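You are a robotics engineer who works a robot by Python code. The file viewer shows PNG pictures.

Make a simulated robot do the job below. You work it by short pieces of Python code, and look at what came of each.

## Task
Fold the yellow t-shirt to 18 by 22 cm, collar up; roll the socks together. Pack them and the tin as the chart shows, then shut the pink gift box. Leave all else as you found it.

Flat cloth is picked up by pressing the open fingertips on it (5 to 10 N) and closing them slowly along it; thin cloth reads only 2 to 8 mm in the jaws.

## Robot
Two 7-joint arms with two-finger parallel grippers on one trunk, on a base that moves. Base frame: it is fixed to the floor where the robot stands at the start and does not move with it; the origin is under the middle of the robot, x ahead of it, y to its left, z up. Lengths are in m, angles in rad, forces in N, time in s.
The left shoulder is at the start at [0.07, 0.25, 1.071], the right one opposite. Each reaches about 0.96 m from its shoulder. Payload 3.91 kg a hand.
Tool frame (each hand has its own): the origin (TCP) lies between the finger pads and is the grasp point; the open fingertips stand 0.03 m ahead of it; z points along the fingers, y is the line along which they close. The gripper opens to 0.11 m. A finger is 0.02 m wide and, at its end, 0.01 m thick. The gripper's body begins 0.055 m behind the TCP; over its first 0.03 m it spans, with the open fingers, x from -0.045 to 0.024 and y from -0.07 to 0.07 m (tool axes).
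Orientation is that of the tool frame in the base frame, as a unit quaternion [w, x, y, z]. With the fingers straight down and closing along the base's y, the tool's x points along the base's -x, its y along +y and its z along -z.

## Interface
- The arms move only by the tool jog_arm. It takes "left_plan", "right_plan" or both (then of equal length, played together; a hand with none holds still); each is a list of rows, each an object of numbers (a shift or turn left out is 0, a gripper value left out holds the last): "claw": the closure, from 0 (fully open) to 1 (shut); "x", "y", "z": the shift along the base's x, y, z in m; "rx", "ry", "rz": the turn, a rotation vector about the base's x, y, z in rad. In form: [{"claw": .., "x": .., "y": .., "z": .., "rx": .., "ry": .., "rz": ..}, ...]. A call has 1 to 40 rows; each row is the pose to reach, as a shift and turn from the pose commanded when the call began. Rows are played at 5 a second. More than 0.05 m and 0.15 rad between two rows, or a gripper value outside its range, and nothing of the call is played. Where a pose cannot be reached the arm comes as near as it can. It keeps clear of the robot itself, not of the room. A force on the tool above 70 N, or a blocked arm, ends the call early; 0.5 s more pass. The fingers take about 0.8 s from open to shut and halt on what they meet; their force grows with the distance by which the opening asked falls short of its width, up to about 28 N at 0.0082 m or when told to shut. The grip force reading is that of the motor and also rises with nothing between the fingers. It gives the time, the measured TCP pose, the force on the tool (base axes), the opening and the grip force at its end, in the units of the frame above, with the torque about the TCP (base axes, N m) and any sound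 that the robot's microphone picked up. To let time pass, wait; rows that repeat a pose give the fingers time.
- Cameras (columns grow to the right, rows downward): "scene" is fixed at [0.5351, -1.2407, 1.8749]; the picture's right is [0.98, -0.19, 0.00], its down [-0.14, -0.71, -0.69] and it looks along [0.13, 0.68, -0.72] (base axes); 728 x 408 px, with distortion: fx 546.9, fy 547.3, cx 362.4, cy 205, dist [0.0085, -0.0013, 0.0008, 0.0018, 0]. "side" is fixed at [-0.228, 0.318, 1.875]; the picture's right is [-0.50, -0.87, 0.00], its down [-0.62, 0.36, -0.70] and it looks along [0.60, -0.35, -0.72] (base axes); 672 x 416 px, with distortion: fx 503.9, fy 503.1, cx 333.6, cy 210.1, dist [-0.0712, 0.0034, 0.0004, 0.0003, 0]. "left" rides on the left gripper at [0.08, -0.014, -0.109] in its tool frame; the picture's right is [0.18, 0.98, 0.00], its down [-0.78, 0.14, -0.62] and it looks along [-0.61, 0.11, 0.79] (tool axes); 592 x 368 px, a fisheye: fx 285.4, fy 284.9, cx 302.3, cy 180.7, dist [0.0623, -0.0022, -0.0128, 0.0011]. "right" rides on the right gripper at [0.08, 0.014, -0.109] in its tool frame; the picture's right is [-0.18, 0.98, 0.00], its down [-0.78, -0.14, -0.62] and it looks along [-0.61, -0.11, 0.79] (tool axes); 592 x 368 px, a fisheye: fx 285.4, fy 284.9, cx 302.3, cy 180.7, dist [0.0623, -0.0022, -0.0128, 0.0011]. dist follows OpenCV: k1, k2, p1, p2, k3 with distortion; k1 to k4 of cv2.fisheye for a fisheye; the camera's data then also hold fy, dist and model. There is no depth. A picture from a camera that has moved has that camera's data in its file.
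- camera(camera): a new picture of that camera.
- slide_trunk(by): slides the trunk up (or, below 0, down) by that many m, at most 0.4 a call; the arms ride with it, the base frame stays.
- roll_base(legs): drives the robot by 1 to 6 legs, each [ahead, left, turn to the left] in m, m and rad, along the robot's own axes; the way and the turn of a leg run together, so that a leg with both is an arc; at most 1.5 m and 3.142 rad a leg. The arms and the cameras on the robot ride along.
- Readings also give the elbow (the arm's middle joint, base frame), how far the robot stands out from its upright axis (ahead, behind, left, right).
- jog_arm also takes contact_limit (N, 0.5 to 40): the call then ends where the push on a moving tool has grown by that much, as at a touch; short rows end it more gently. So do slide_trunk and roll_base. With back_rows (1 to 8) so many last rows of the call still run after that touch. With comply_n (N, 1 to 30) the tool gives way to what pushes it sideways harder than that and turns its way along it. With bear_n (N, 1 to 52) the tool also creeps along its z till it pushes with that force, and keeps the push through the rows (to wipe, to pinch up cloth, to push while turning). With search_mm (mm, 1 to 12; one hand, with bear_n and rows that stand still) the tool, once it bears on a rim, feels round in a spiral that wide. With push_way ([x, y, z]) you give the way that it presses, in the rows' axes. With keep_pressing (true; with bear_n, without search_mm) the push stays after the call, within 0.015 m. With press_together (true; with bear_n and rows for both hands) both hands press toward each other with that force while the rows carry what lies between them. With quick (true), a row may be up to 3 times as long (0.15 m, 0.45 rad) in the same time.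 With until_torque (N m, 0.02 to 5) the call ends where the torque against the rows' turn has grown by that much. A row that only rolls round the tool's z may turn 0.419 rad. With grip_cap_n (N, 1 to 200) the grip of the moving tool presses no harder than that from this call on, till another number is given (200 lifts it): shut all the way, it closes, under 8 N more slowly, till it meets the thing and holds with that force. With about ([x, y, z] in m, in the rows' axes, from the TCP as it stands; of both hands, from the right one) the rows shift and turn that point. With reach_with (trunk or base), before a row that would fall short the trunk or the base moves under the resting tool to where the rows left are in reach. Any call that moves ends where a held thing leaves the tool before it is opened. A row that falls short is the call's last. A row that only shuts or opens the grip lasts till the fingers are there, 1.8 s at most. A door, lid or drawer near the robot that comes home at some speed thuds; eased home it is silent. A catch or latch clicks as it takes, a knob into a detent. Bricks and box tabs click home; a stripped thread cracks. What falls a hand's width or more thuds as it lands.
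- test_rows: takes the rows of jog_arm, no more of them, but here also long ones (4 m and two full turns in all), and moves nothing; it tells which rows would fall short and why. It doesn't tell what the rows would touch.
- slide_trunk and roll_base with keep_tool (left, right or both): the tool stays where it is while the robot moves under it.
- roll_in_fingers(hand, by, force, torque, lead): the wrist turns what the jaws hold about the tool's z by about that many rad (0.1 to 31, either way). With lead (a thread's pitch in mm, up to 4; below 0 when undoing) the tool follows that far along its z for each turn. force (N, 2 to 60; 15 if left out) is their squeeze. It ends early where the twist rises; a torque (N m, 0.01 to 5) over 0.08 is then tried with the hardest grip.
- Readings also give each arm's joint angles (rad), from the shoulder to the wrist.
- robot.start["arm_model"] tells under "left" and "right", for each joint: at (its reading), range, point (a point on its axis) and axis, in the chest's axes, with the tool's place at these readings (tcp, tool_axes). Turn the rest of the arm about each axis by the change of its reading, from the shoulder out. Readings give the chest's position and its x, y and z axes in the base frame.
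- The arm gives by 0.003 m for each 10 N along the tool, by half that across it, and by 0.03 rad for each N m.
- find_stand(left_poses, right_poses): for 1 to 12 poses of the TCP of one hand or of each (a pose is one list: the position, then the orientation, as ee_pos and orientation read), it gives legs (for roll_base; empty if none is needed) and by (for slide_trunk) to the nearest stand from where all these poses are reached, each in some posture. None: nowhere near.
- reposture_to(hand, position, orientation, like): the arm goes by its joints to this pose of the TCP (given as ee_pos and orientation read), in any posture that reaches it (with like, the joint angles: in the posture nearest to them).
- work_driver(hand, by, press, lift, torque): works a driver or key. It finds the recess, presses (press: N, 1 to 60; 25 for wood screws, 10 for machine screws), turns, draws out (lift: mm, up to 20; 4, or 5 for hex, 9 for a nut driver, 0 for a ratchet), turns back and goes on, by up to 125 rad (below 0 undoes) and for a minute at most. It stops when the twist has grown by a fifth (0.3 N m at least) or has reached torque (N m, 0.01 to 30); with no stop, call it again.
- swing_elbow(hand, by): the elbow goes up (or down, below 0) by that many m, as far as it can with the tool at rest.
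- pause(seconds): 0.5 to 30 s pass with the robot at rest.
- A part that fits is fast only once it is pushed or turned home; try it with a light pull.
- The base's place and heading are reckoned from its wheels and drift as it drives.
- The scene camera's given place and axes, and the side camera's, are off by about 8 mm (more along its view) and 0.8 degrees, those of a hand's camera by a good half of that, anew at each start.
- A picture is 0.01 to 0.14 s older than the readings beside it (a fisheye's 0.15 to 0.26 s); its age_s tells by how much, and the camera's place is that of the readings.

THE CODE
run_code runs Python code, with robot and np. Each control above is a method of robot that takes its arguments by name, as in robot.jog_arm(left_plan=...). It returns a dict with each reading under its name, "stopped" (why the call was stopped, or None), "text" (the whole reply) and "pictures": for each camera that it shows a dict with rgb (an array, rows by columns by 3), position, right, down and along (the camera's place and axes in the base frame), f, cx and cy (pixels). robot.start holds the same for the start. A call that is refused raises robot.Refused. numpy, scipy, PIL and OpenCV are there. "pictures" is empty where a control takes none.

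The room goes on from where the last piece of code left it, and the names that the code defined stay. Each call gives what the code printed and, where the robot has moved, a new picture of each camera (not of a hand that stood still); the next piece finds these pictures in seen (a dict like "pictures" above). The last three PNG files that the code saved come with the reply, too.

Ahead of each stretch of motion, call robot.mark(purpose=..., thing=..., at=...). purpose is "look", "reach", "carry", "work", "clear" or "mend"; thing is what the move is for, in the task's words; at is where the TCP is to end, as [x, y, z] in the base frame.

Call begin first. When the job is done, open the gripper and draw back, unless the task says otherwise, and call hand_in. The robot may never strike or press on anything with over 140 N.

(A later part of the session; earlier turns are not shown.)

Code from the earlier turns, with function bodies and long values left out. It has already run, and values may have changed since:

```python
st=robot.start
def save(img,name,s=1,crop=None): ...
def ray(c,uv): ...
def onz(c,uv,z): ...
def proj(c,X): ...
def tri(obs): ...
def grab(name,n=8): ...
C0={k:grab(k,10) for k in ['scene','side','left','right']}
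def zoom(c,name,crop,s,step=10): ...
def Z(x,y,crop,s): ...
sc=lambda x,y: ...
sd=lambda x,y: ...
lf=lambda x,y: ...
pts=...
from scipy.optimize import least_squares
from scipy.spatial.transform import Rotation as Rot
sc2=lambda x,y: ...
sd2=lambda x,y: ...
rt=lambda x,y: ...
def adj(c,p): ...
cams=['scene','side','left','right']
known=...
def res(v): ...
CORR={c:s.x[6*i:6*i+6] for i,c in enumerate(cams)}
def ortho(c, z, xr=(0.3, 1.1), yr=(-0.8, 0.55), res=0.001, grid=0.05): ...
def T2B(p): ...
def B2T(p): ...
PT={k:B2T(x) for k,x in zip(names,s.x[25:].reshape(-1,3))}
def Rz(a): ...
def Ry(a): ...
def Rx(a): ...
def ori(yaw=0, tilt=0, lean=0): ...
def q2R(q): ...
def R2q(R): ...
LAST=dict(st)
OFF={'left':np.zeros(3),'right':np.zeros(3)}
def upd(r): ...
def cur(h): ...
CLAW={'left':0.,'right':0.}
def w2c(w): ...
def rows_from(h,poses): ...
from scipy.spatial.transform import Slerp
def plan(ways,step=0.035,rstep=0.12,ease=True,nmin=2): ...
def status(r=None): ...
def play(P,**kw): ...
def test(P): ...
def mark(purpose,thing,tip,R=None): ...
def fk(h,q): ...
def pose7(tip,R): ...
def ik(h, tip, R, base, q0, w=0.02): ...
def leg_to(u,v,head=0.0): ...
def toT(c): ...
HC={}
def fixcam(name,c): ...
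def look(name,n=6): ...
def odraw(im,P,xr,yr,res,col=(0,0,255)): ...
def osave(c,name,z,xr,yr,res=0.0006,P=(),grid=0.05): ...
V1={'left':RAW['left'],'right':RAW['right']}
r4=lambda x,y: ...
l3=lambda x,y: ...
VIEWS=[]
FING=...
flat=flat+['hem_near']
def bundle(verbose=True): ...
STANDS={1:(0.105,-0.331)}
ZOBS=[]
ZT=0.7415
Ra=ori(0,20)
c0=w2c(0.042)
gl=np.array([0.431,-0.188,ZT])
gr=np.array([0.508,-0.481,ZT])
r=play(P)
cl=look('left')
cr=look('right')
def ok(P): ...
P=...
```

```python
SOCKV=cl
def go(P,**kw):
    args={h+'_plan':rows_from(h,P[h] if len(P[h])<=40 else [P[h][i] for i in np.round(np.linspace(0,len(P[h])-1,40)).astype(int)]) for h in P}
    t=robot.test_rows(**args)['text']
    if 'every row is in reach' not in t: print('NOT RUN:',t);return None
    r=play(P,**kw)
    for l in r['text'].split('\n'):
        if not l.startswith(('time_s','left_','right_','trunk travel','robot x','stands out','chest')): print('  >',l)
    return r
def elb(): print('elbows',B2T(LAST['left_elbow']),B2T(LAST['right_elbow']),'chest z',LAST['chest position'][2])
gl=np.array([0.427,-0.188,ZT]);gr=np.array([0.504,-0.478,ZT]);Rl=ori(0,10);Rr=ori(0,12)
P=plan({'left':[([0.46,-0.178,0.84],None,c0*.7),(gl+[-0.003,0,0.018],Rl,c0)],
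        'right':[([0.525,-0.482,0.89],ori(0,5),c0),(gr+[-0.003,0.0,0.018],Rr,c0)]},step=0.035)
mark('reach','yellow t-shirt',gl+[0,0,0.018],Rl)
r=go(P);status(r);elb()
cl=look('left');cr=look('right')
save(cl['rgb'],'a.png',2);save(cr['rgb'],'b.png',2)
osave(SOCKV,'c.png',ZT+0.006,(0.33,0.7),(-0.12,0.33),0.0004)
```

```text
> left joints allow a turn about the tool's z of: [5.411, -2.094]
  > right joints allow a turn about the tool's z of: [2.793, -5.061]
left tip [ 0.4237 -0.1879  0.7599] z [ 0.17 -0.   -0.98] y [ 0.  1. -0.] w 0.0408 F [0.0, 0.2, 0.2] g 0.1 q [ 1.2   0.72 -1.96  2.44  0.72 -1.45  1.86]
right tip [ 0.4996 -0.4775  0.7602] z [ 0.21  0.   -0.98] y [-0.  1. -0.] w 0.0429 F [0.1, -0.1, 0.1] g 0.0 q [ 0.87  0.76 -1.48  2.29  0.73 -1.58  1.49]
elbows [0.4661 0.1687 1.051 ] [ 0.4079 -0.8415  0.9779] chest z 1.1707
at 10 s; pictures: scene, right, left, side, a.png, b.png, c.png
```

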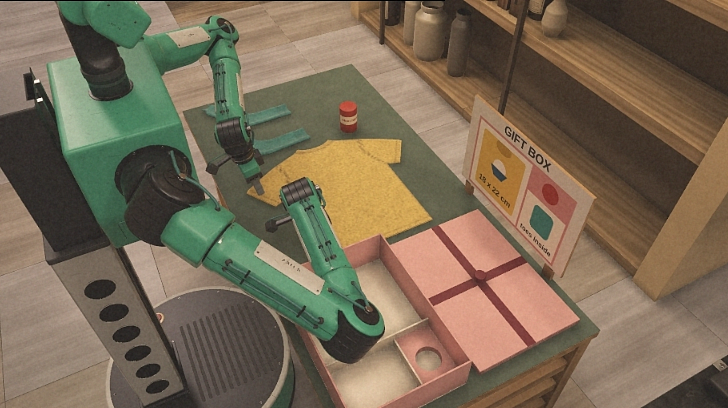

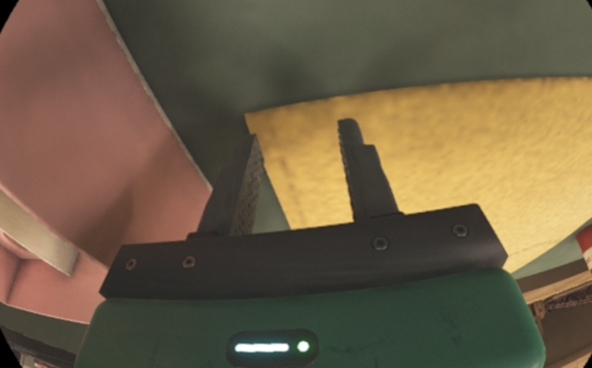

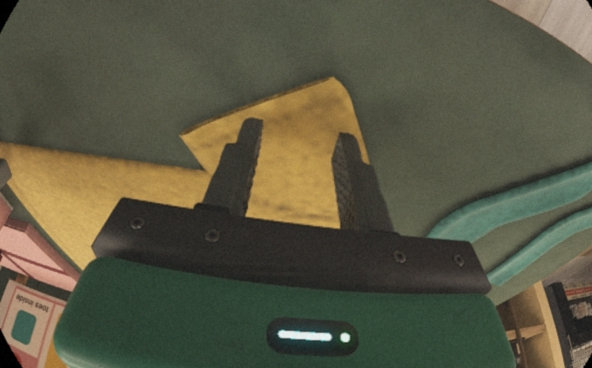

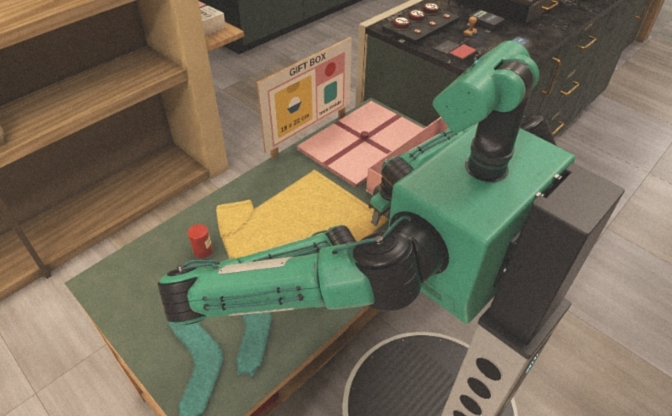

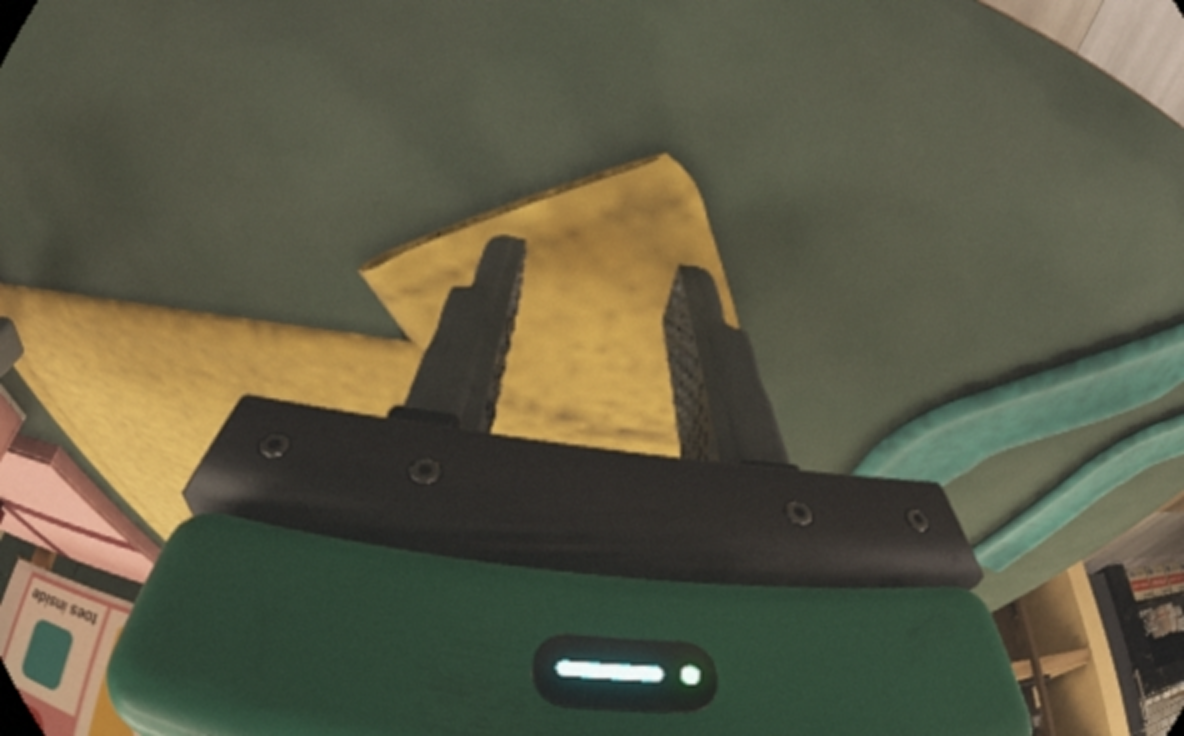

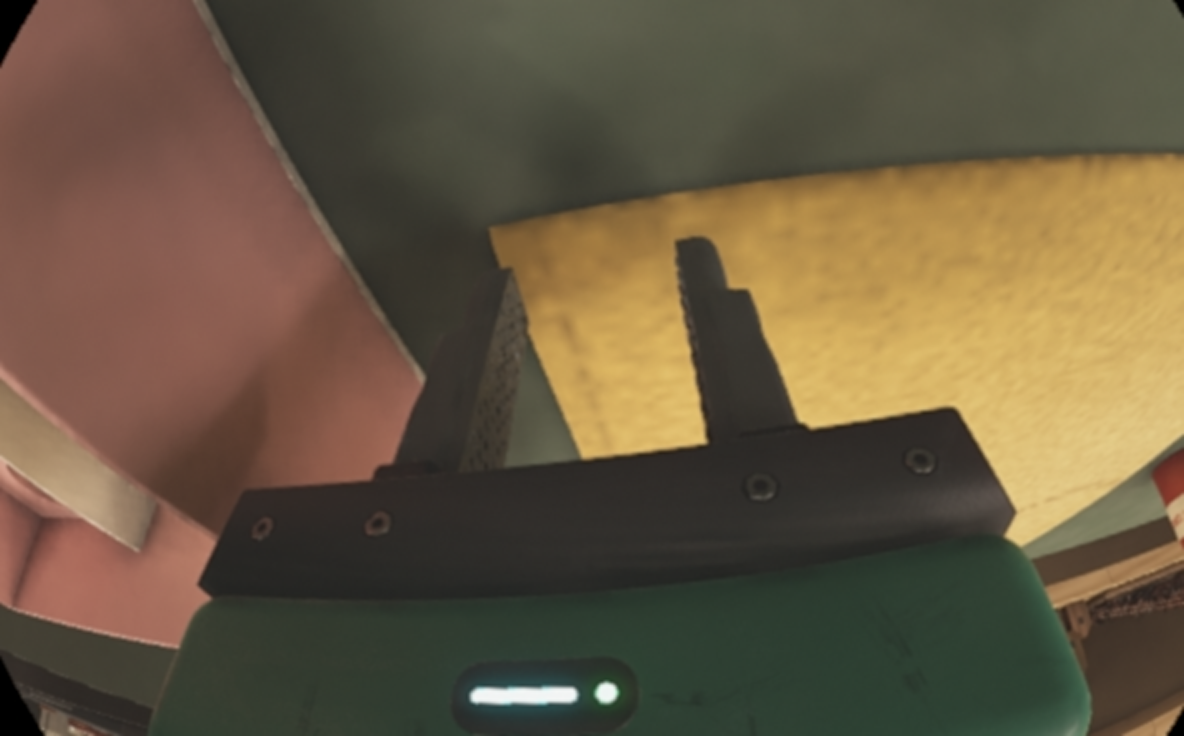

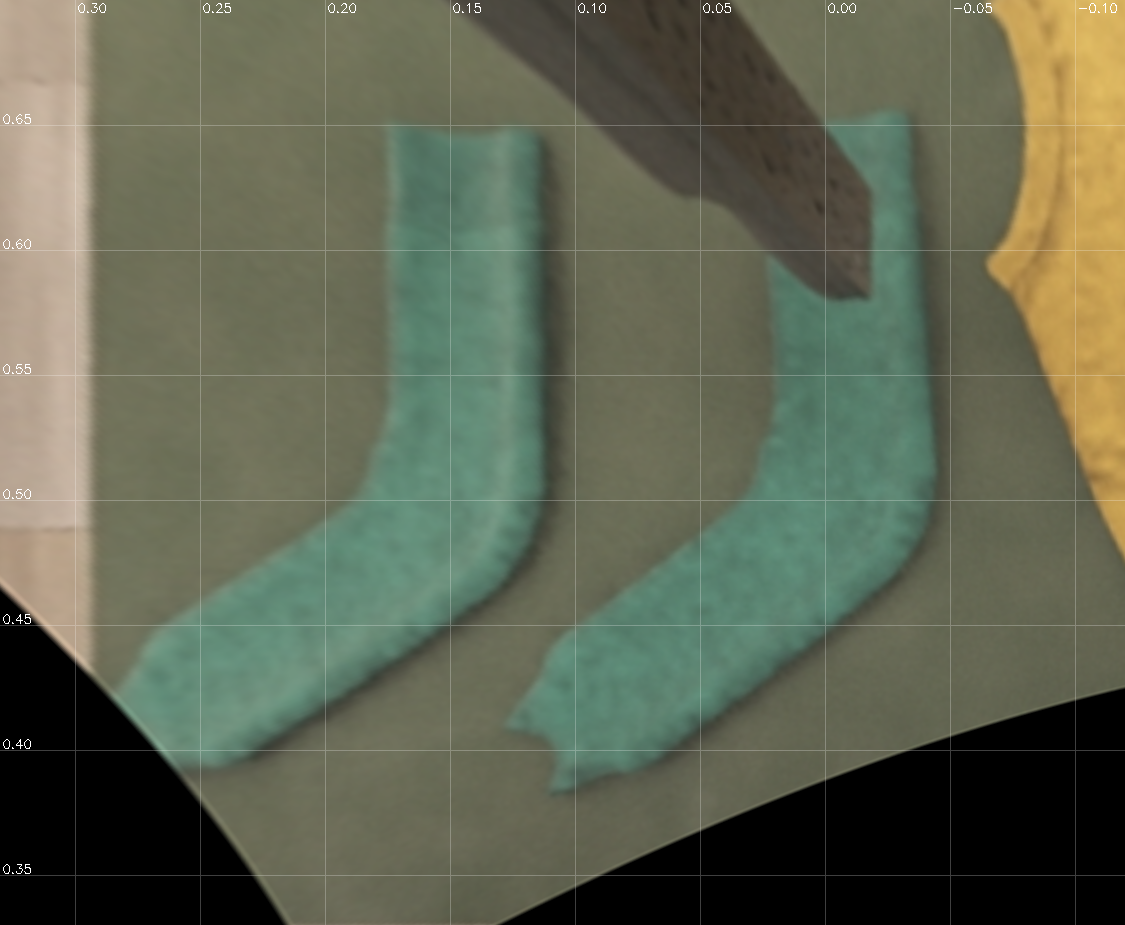

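```python
def foot(h,z,shift=(0,0,0),w=None):
    p,R=cur(h);w=LAST[h+'_width'] if w is None else w;p=p+R[:,2]*((z-p[2])/R[2,2])+shift
    return [p+R[:,0]*a+R[:,1]*s_*(w/2+b) for s_ in(-1,1) for a in(-.01,.01) for b in(0,.01)]
osave(cl,'a.png',ZT,(0.36,0.50),(-0.28,-0.11),0.0002,P=foot('left',ZT),grid=0.02)
osave(cr,'b.png',ZT,(0.44,0.58),(-0.60,-0.42),0.0002,P=foot('right',ZT),grid=0.02)
```

```text
at 10 s; pictures: a.png, b.png
```

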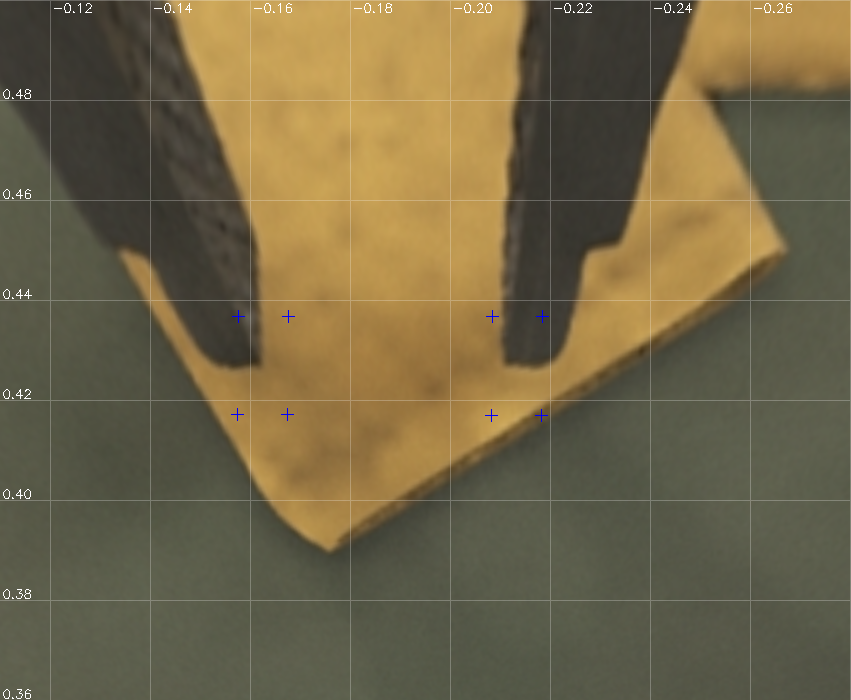

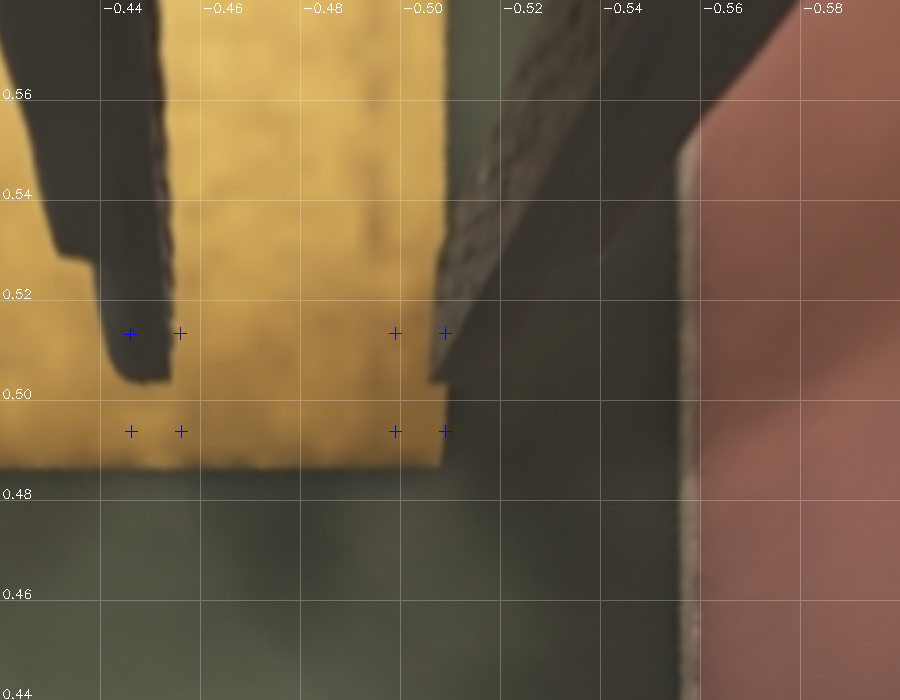

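```python
def show(r):
    for l in r['text'].split('\n'):
        if not l.startswith(('time_s','left_','right_','trunk travel','robot x','stands out','chest','left joints','right joints')): print('  >',l)
pl,Rl=cur('left');pr,Rr=cur('right')
mark('reach','yellow t-shirt',gl,Rl)
dl=Rl[:,2]*0.006+[0.003,0,0];dr=Rr[:,2]*0.006+[0.001,0.001,0]
P={'left':[(pl+dl,Rl,None)]*6,'right':[(pr+dr,Rr,None)]*6}
r=play(P,bear_n=7);show(r);status(r);print(r['time_s'])
```

```text
left tip [ 0.4296 -0.1875  0.743 ] z [ 0.17 -0.01 -0.98] y [ 0.    1.   -0.01] w 0.0408 F [-0.9, 0.7, 5.4] g 0.0 q [ 1.18  0.72 -1.97  2.4   0.7  -1.42  1.84]
right tip [ 0.5043 -0.4763  0.7429] z [ 0.21 -0.   -0.98] y [-0.  1. -0.] w 0.0419 F [-0.2, -0.3, 5.6] g 0.0 q [ 0.85  0.76 -1.48  2.25  0.7  -1.55  1.47]
11.6
at 12 s; pictures: scene, right, left, side
```

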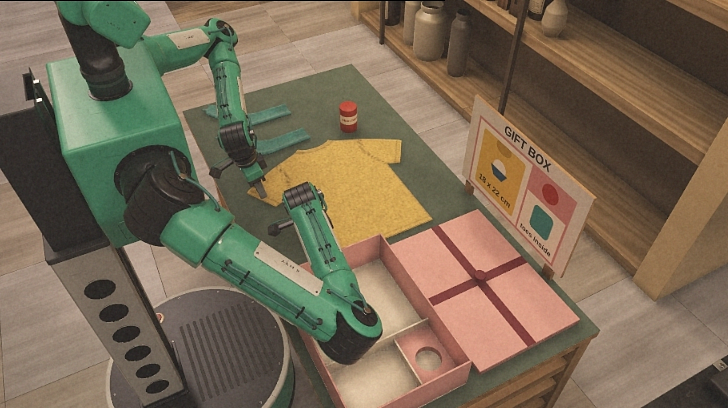

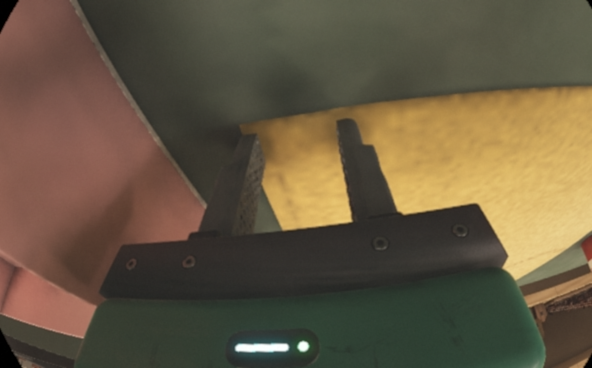

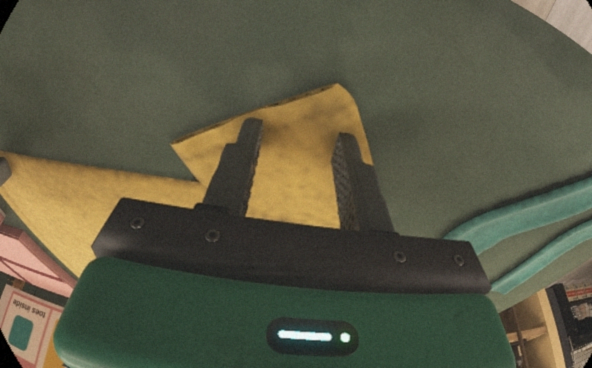

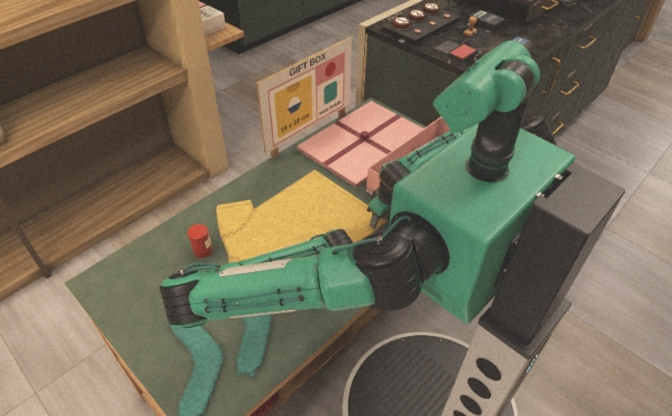

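```python
def pinch(shifts,w0,n=7,pre=1,bear=7):
    P={}
    for h,sft in shifts.items():
        p,R=cur(h);L=[(p,R,CLAW[h])]*pre
        for i in range(1,n+1):
            f=i/n;w=w0*(1-f)
            L.append((p+np.array(sft)*f,R,w2c(w) if i<n else 1.0))
        L+= [L[-1]]
        P[h]=L
    r=play(P,bear_n=bear);show(r);status(r);return r
mark('work','yellow t-shirt',gl,Rl)
r=pinch({'left':[0,-0.004,0],'right':[0,0.012,0]},0.042)
cl=look('left');cr=look('right')
save(cl['rgb'],'a.png',3,(100,20,500,260));save(cr['rgb'],'b.png',3,(100,20,500,260))
```

```text
left tip [ 0.4298 -0.1921  0.743 ] z [ 0.18 -0.01 -0.98] y [ 0.    1.   -0.01] w 0.0036 F [0.7, 0.4, 7.3] g 28.5 q [ 1.18  0.7  -1.97  2.39  0.7  -1.43  1.85]
right tip [ 0.5047 -0.4657  0.7432] z [ 0.21  0.   -0.98] y [-0.  1.  0.] w 0.0073 F [0.2, -1.7, 7.7] g 3.3 q [ 0.85  0.72 -1.48  2.24  0.69 -1.57  1.48]
at 14 s; pictures: scene, right, left, side, a.png, b.png
```

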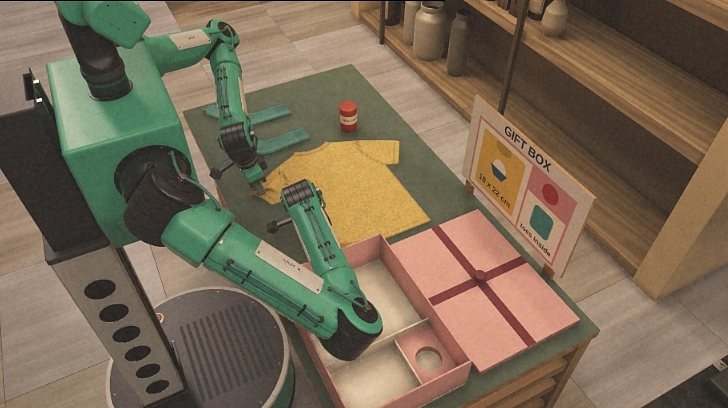

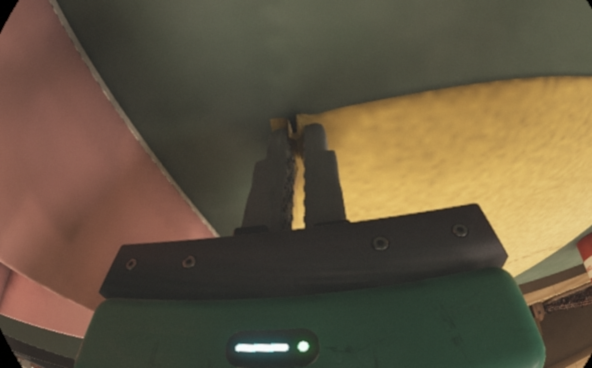

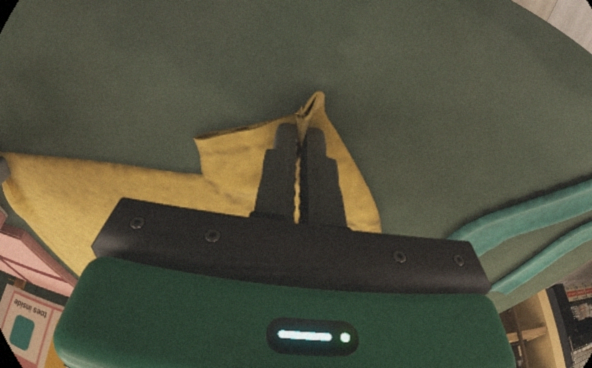

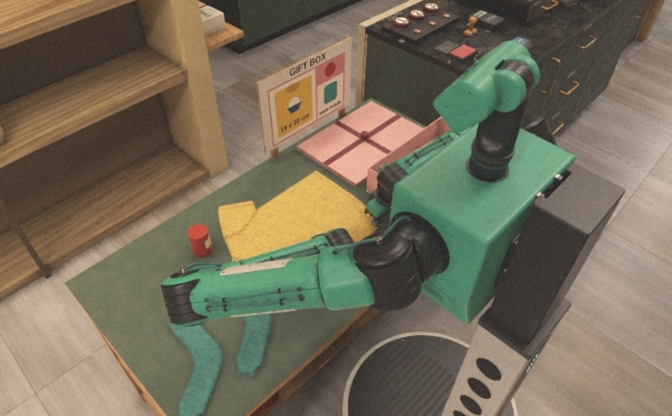

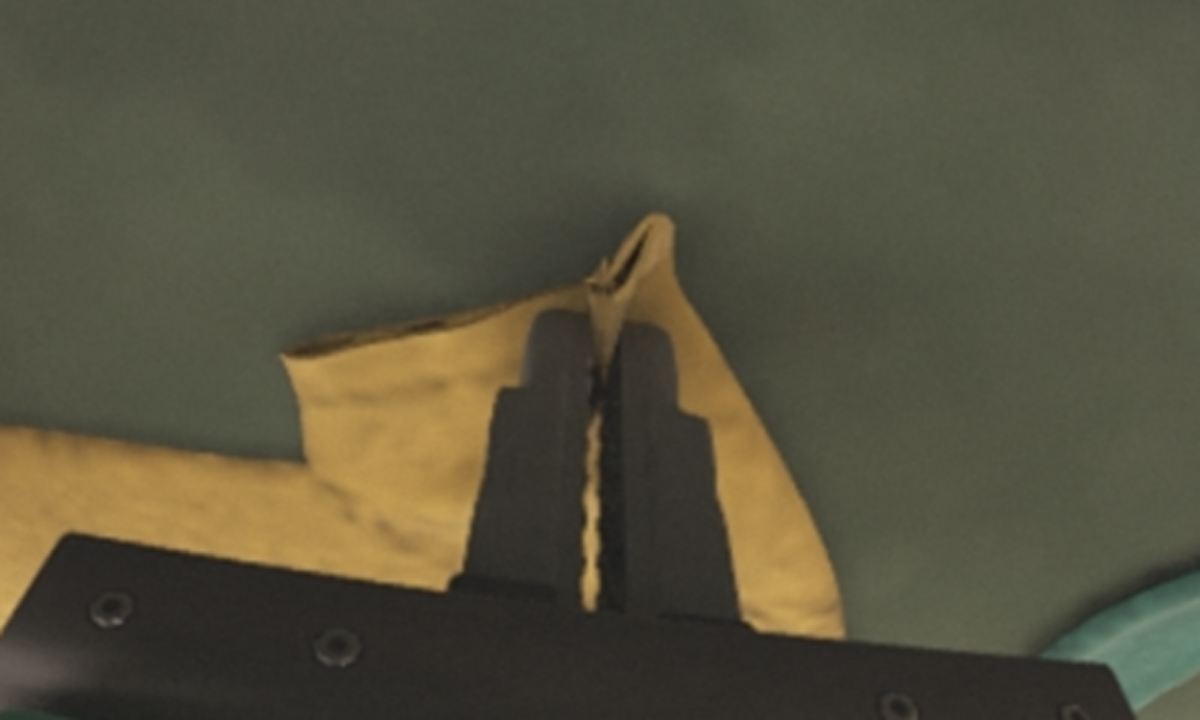

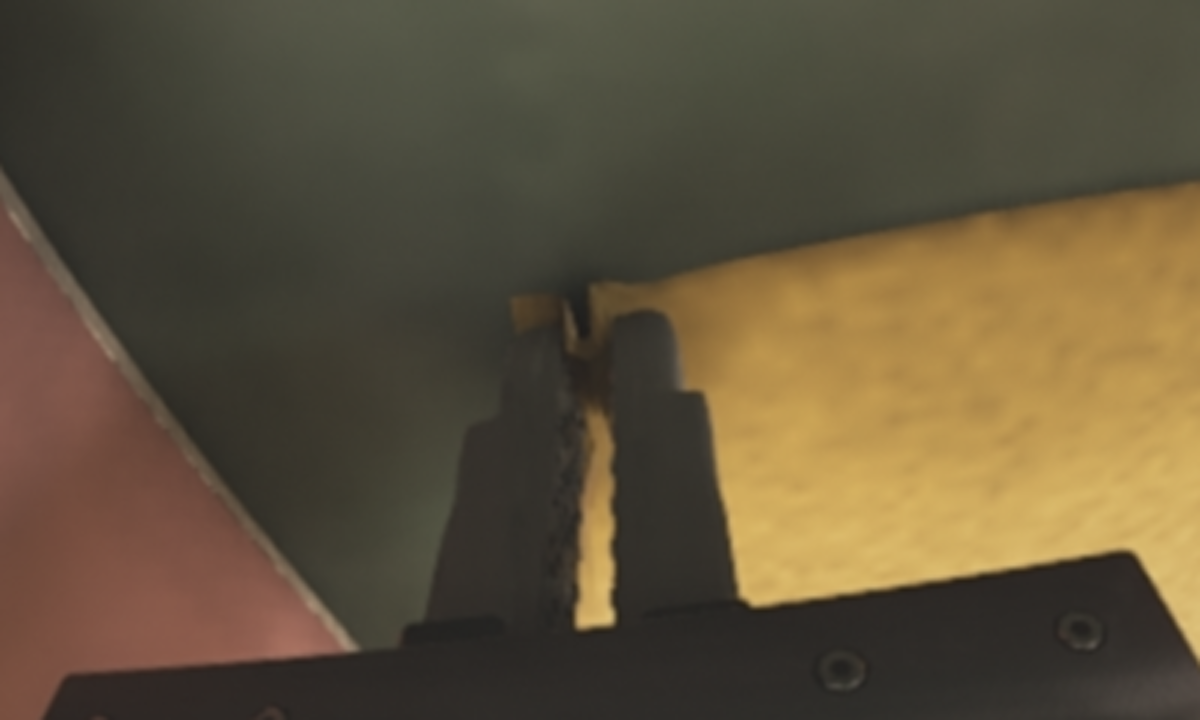

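```python
cs=look('scene',8);cd=look('side',8)
SH=[PT[k] for k in flat]
osave(cs,'a.png',ZT,(0.35,0.97),(-0.6,0.02),0.0006,P=SH)
osave(cd,'b.png',ZT,(0.35,0.97),(-0.6,0.02),0.0006,P=SH)
print(robot.camera(camera='right').keys())
```

```text
dict_keys(['stopped', 'text', 'taken', 'pictures'])
at 14 s; pictures: a.png, b.png
```

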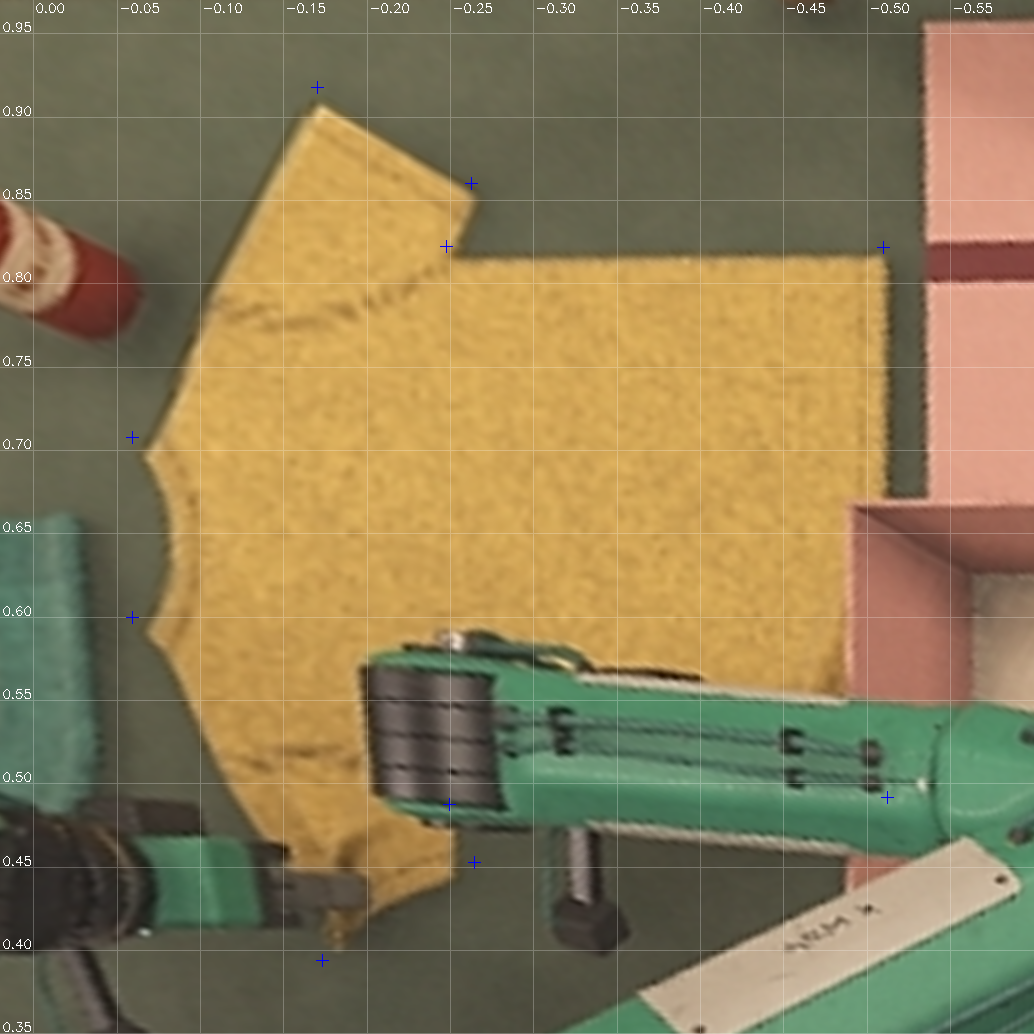

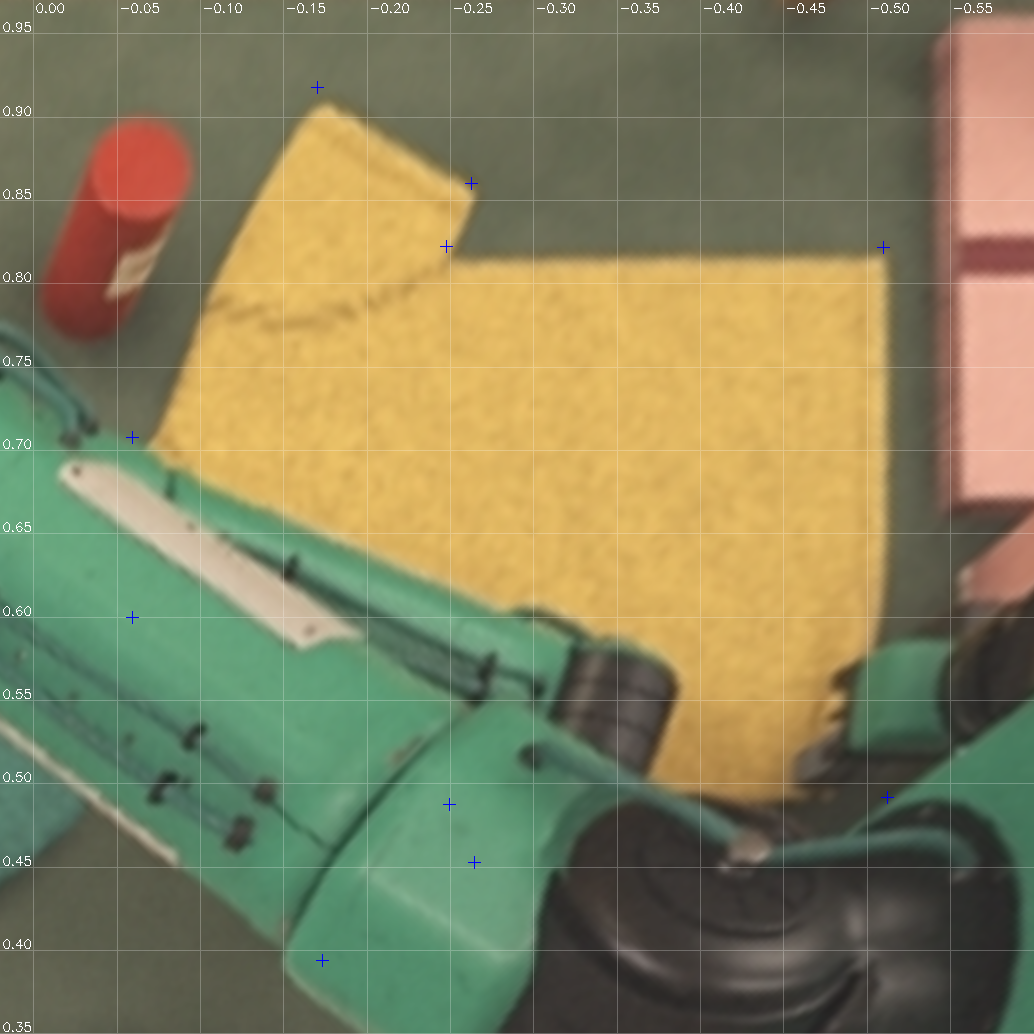

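```python
def arc(h,end,peak,R1,n,first_up=0.0):
    p0,Rc=cur(h);end=np.array(end,float);sl=Slerp([0,1],Rot.from_matrix([Rc,R1]));L=[]
    for i in range(1,n+1):
        t=i/n;t=0.35*t+0.65*(0.5-0.5*np.cos(np.pi*t))*0.5+0.65*t*0.5
        f=0.5*(0.5-0.5*np.cos(np.pi*t))+0.5*t
        p=p0+(end-p0)*f;p[2]=p0[2]+(end[2]-p0[2])*t+peak*np.sin(np.pi*t)
        L.append((p,sl(t).as_matrix(),CLAW[h]))
    return L
P={'left':arc('left',[0.672,-0.190,ZT+0.022],0.092,ori(0,-22),16),'right':arc('right',[0.600,-0.468,ZT+0.018],0.036,ori(0,-28),16)}
mark('work','yellow t-shirt',[0.672,-0.19,ZT+0.022],ori(0,-22))
r=go(P);status(r);elb()
if r:
    cl=look('left');cr=look('right');cs=look('scene');cd=look('side')
    osave(cl,'a.png',ZT+.004,(0.45,0.9),(-0.56,0.0),0.0006);osave(cr,'b.png',ZT+.004,(0.45,0.9),(-0.56,0.0),0.0006);zoom(cs,'c.png',(230,110,450,290),5)
```

```text
> left joints allow a turn about the tool's z of: [3.84, -2.094]
  > right joints allow a turn about the tool's z of: [1.92, -4.014]
left tip [ 0.6724 -0.1896  0.761 ] z [-0.37  0.01 -0.93] y [-0.    1.    0.01] w 0.0036 F [0.0, -1.0, 0.0] g 27.9 q [ 1.32  0.47 -1.72  1.37  1.7  -1.52  0.89]
right tip [ 0.5996 -0.4666  0.757 ] z [-0.47 -0.   -0.88] y [ 0.  1. -0.] w 0.0034 F [0.2, 1.1, 0.7] g 27.4 q [ 1.    0.51 -1.3   1.54  1.49 -1.79  1.01]
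elbows [0.5289 0.0848 1.0791] [ 0.4787 -0.7586  0.9812] chest z 1.1707
at 18 s; pictures: scene, right, left, side, a.png, b.png, c.png
```

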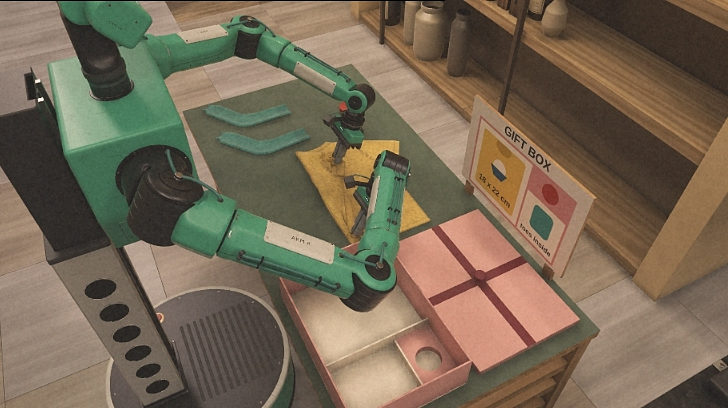

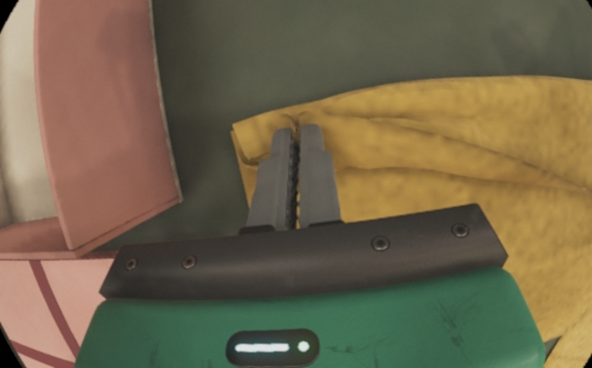

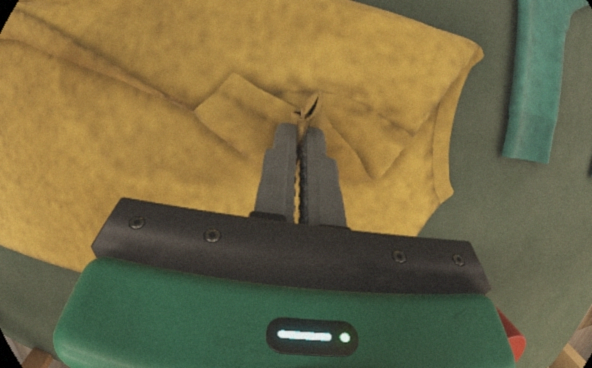

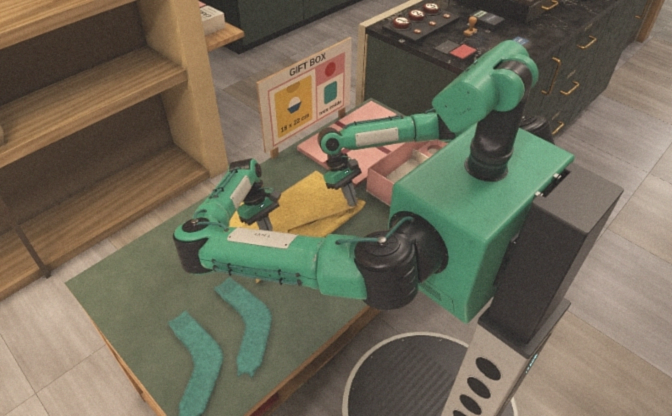

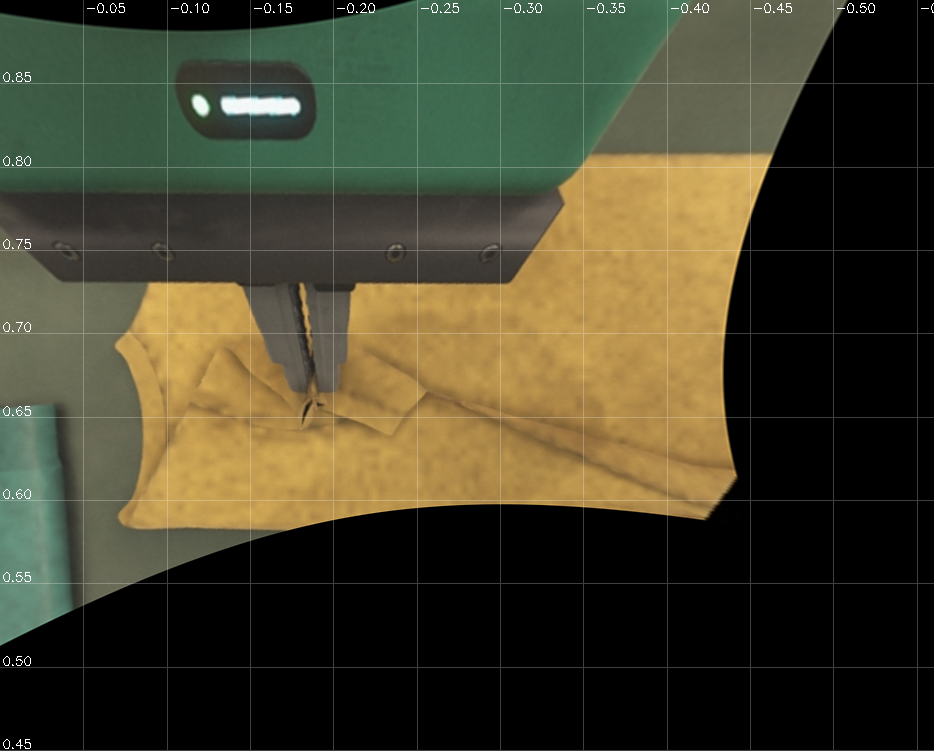

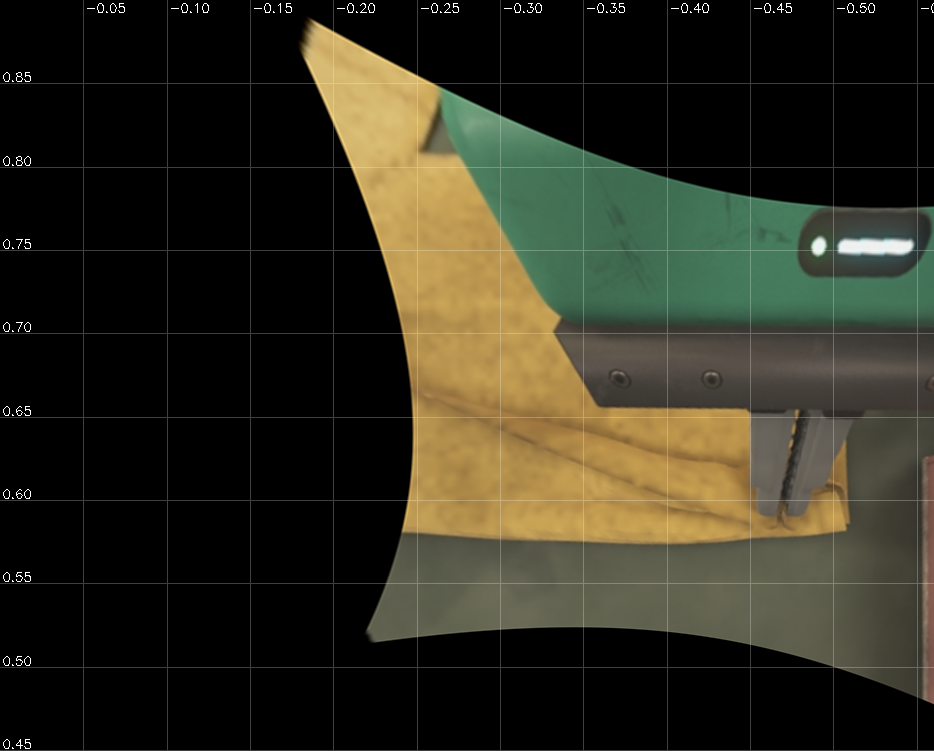

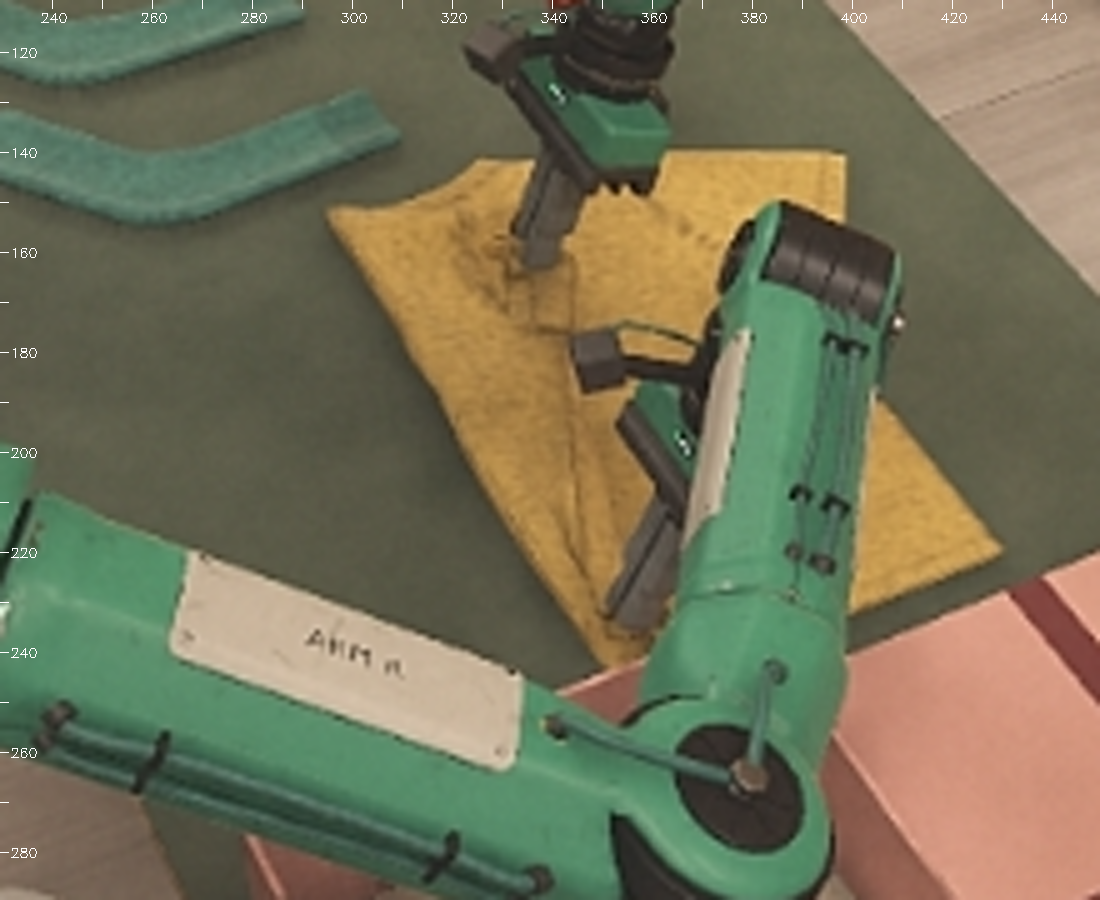

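```python
vl,vr=-0.190,-0.468
Ra,Rb=ori(0,-22),ori(0,-28)
P=plan({'left':[([0.615,vl,ZT+0.085],Ra),([0.556,vl,ZT+0.128],Ra),([0.512,vl,ZT+0.100],Ra),([0.535,vl,ZT+0.104],Ra),([0.585,vl,ZT+0.072],ori(0,-28)),([0.634,vl,ZT+0.024],ori(0,-34))],
        'right':[([0.578,vr,ZT+0.040],Rb),([0.552,vr,ZT+0.056],Rb),([0.532,vr,ZT+0.040],Rb),([0.540,vr,ZT+0.043],ori(0,-30)),([0.562,vr,ZT+0.036],ori(0,-35)),([0.582,vr,ZT+0.023],ori(0,-40))]},step=0.022)
print(len(P['left']))
mark('mend','yellow t-shirt',[0.634,vl,ZT+0.024],ori(0,-34))
r=go(P);status(r);elb()
if r:
    cl=look('left');cr=look('right');cs=look('scene');cd=look('side')
    osave(cl,'a.png',ZT+.003,(0.45,0.9),(-0.56,0.0),0.0006);osave(cr,'b.png',ZT+.003,(0.45,0.9),(-0.56,0.0),0.0006);osave(cs,'c.png',ZT+.002,(0.45,0.95),(-0.56,0.0),0.0006)
```

```text
18
  > left joints allow a turn about the tool's z of: [3.84, -2.443]
  > right joints allow a turn about the tool's z of: [2.094, -3.84]
left tip [ 0.6344 -0.1898  0.7653] z [-0.56  0.   -0.83] y [0. 1. 0.] w 0.0036 F [0.0, -0.4, -0.1] g 28.1 q [ 1.29  0.46 -1.71  1.33  1.84 -1.64  0.86]
right tip [ 0.5818 -0.4677  0.765 ] z [-0.64 -0.   -0.77] y [ 0.  1. -0.] w 0.0034 F [-0.1, 0.7, 0.4] g 28.4 q [ 1.08  0.49 -1.44  1.44  1.72 -1.82  0.98]
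elbows [0.5274 0.079  1.0671] [ 0.4956 -0.7507  1.0028] chest z 1.1708
at 22 s; pictures: scene, right, left, side, a.png, b.png, c.png
```

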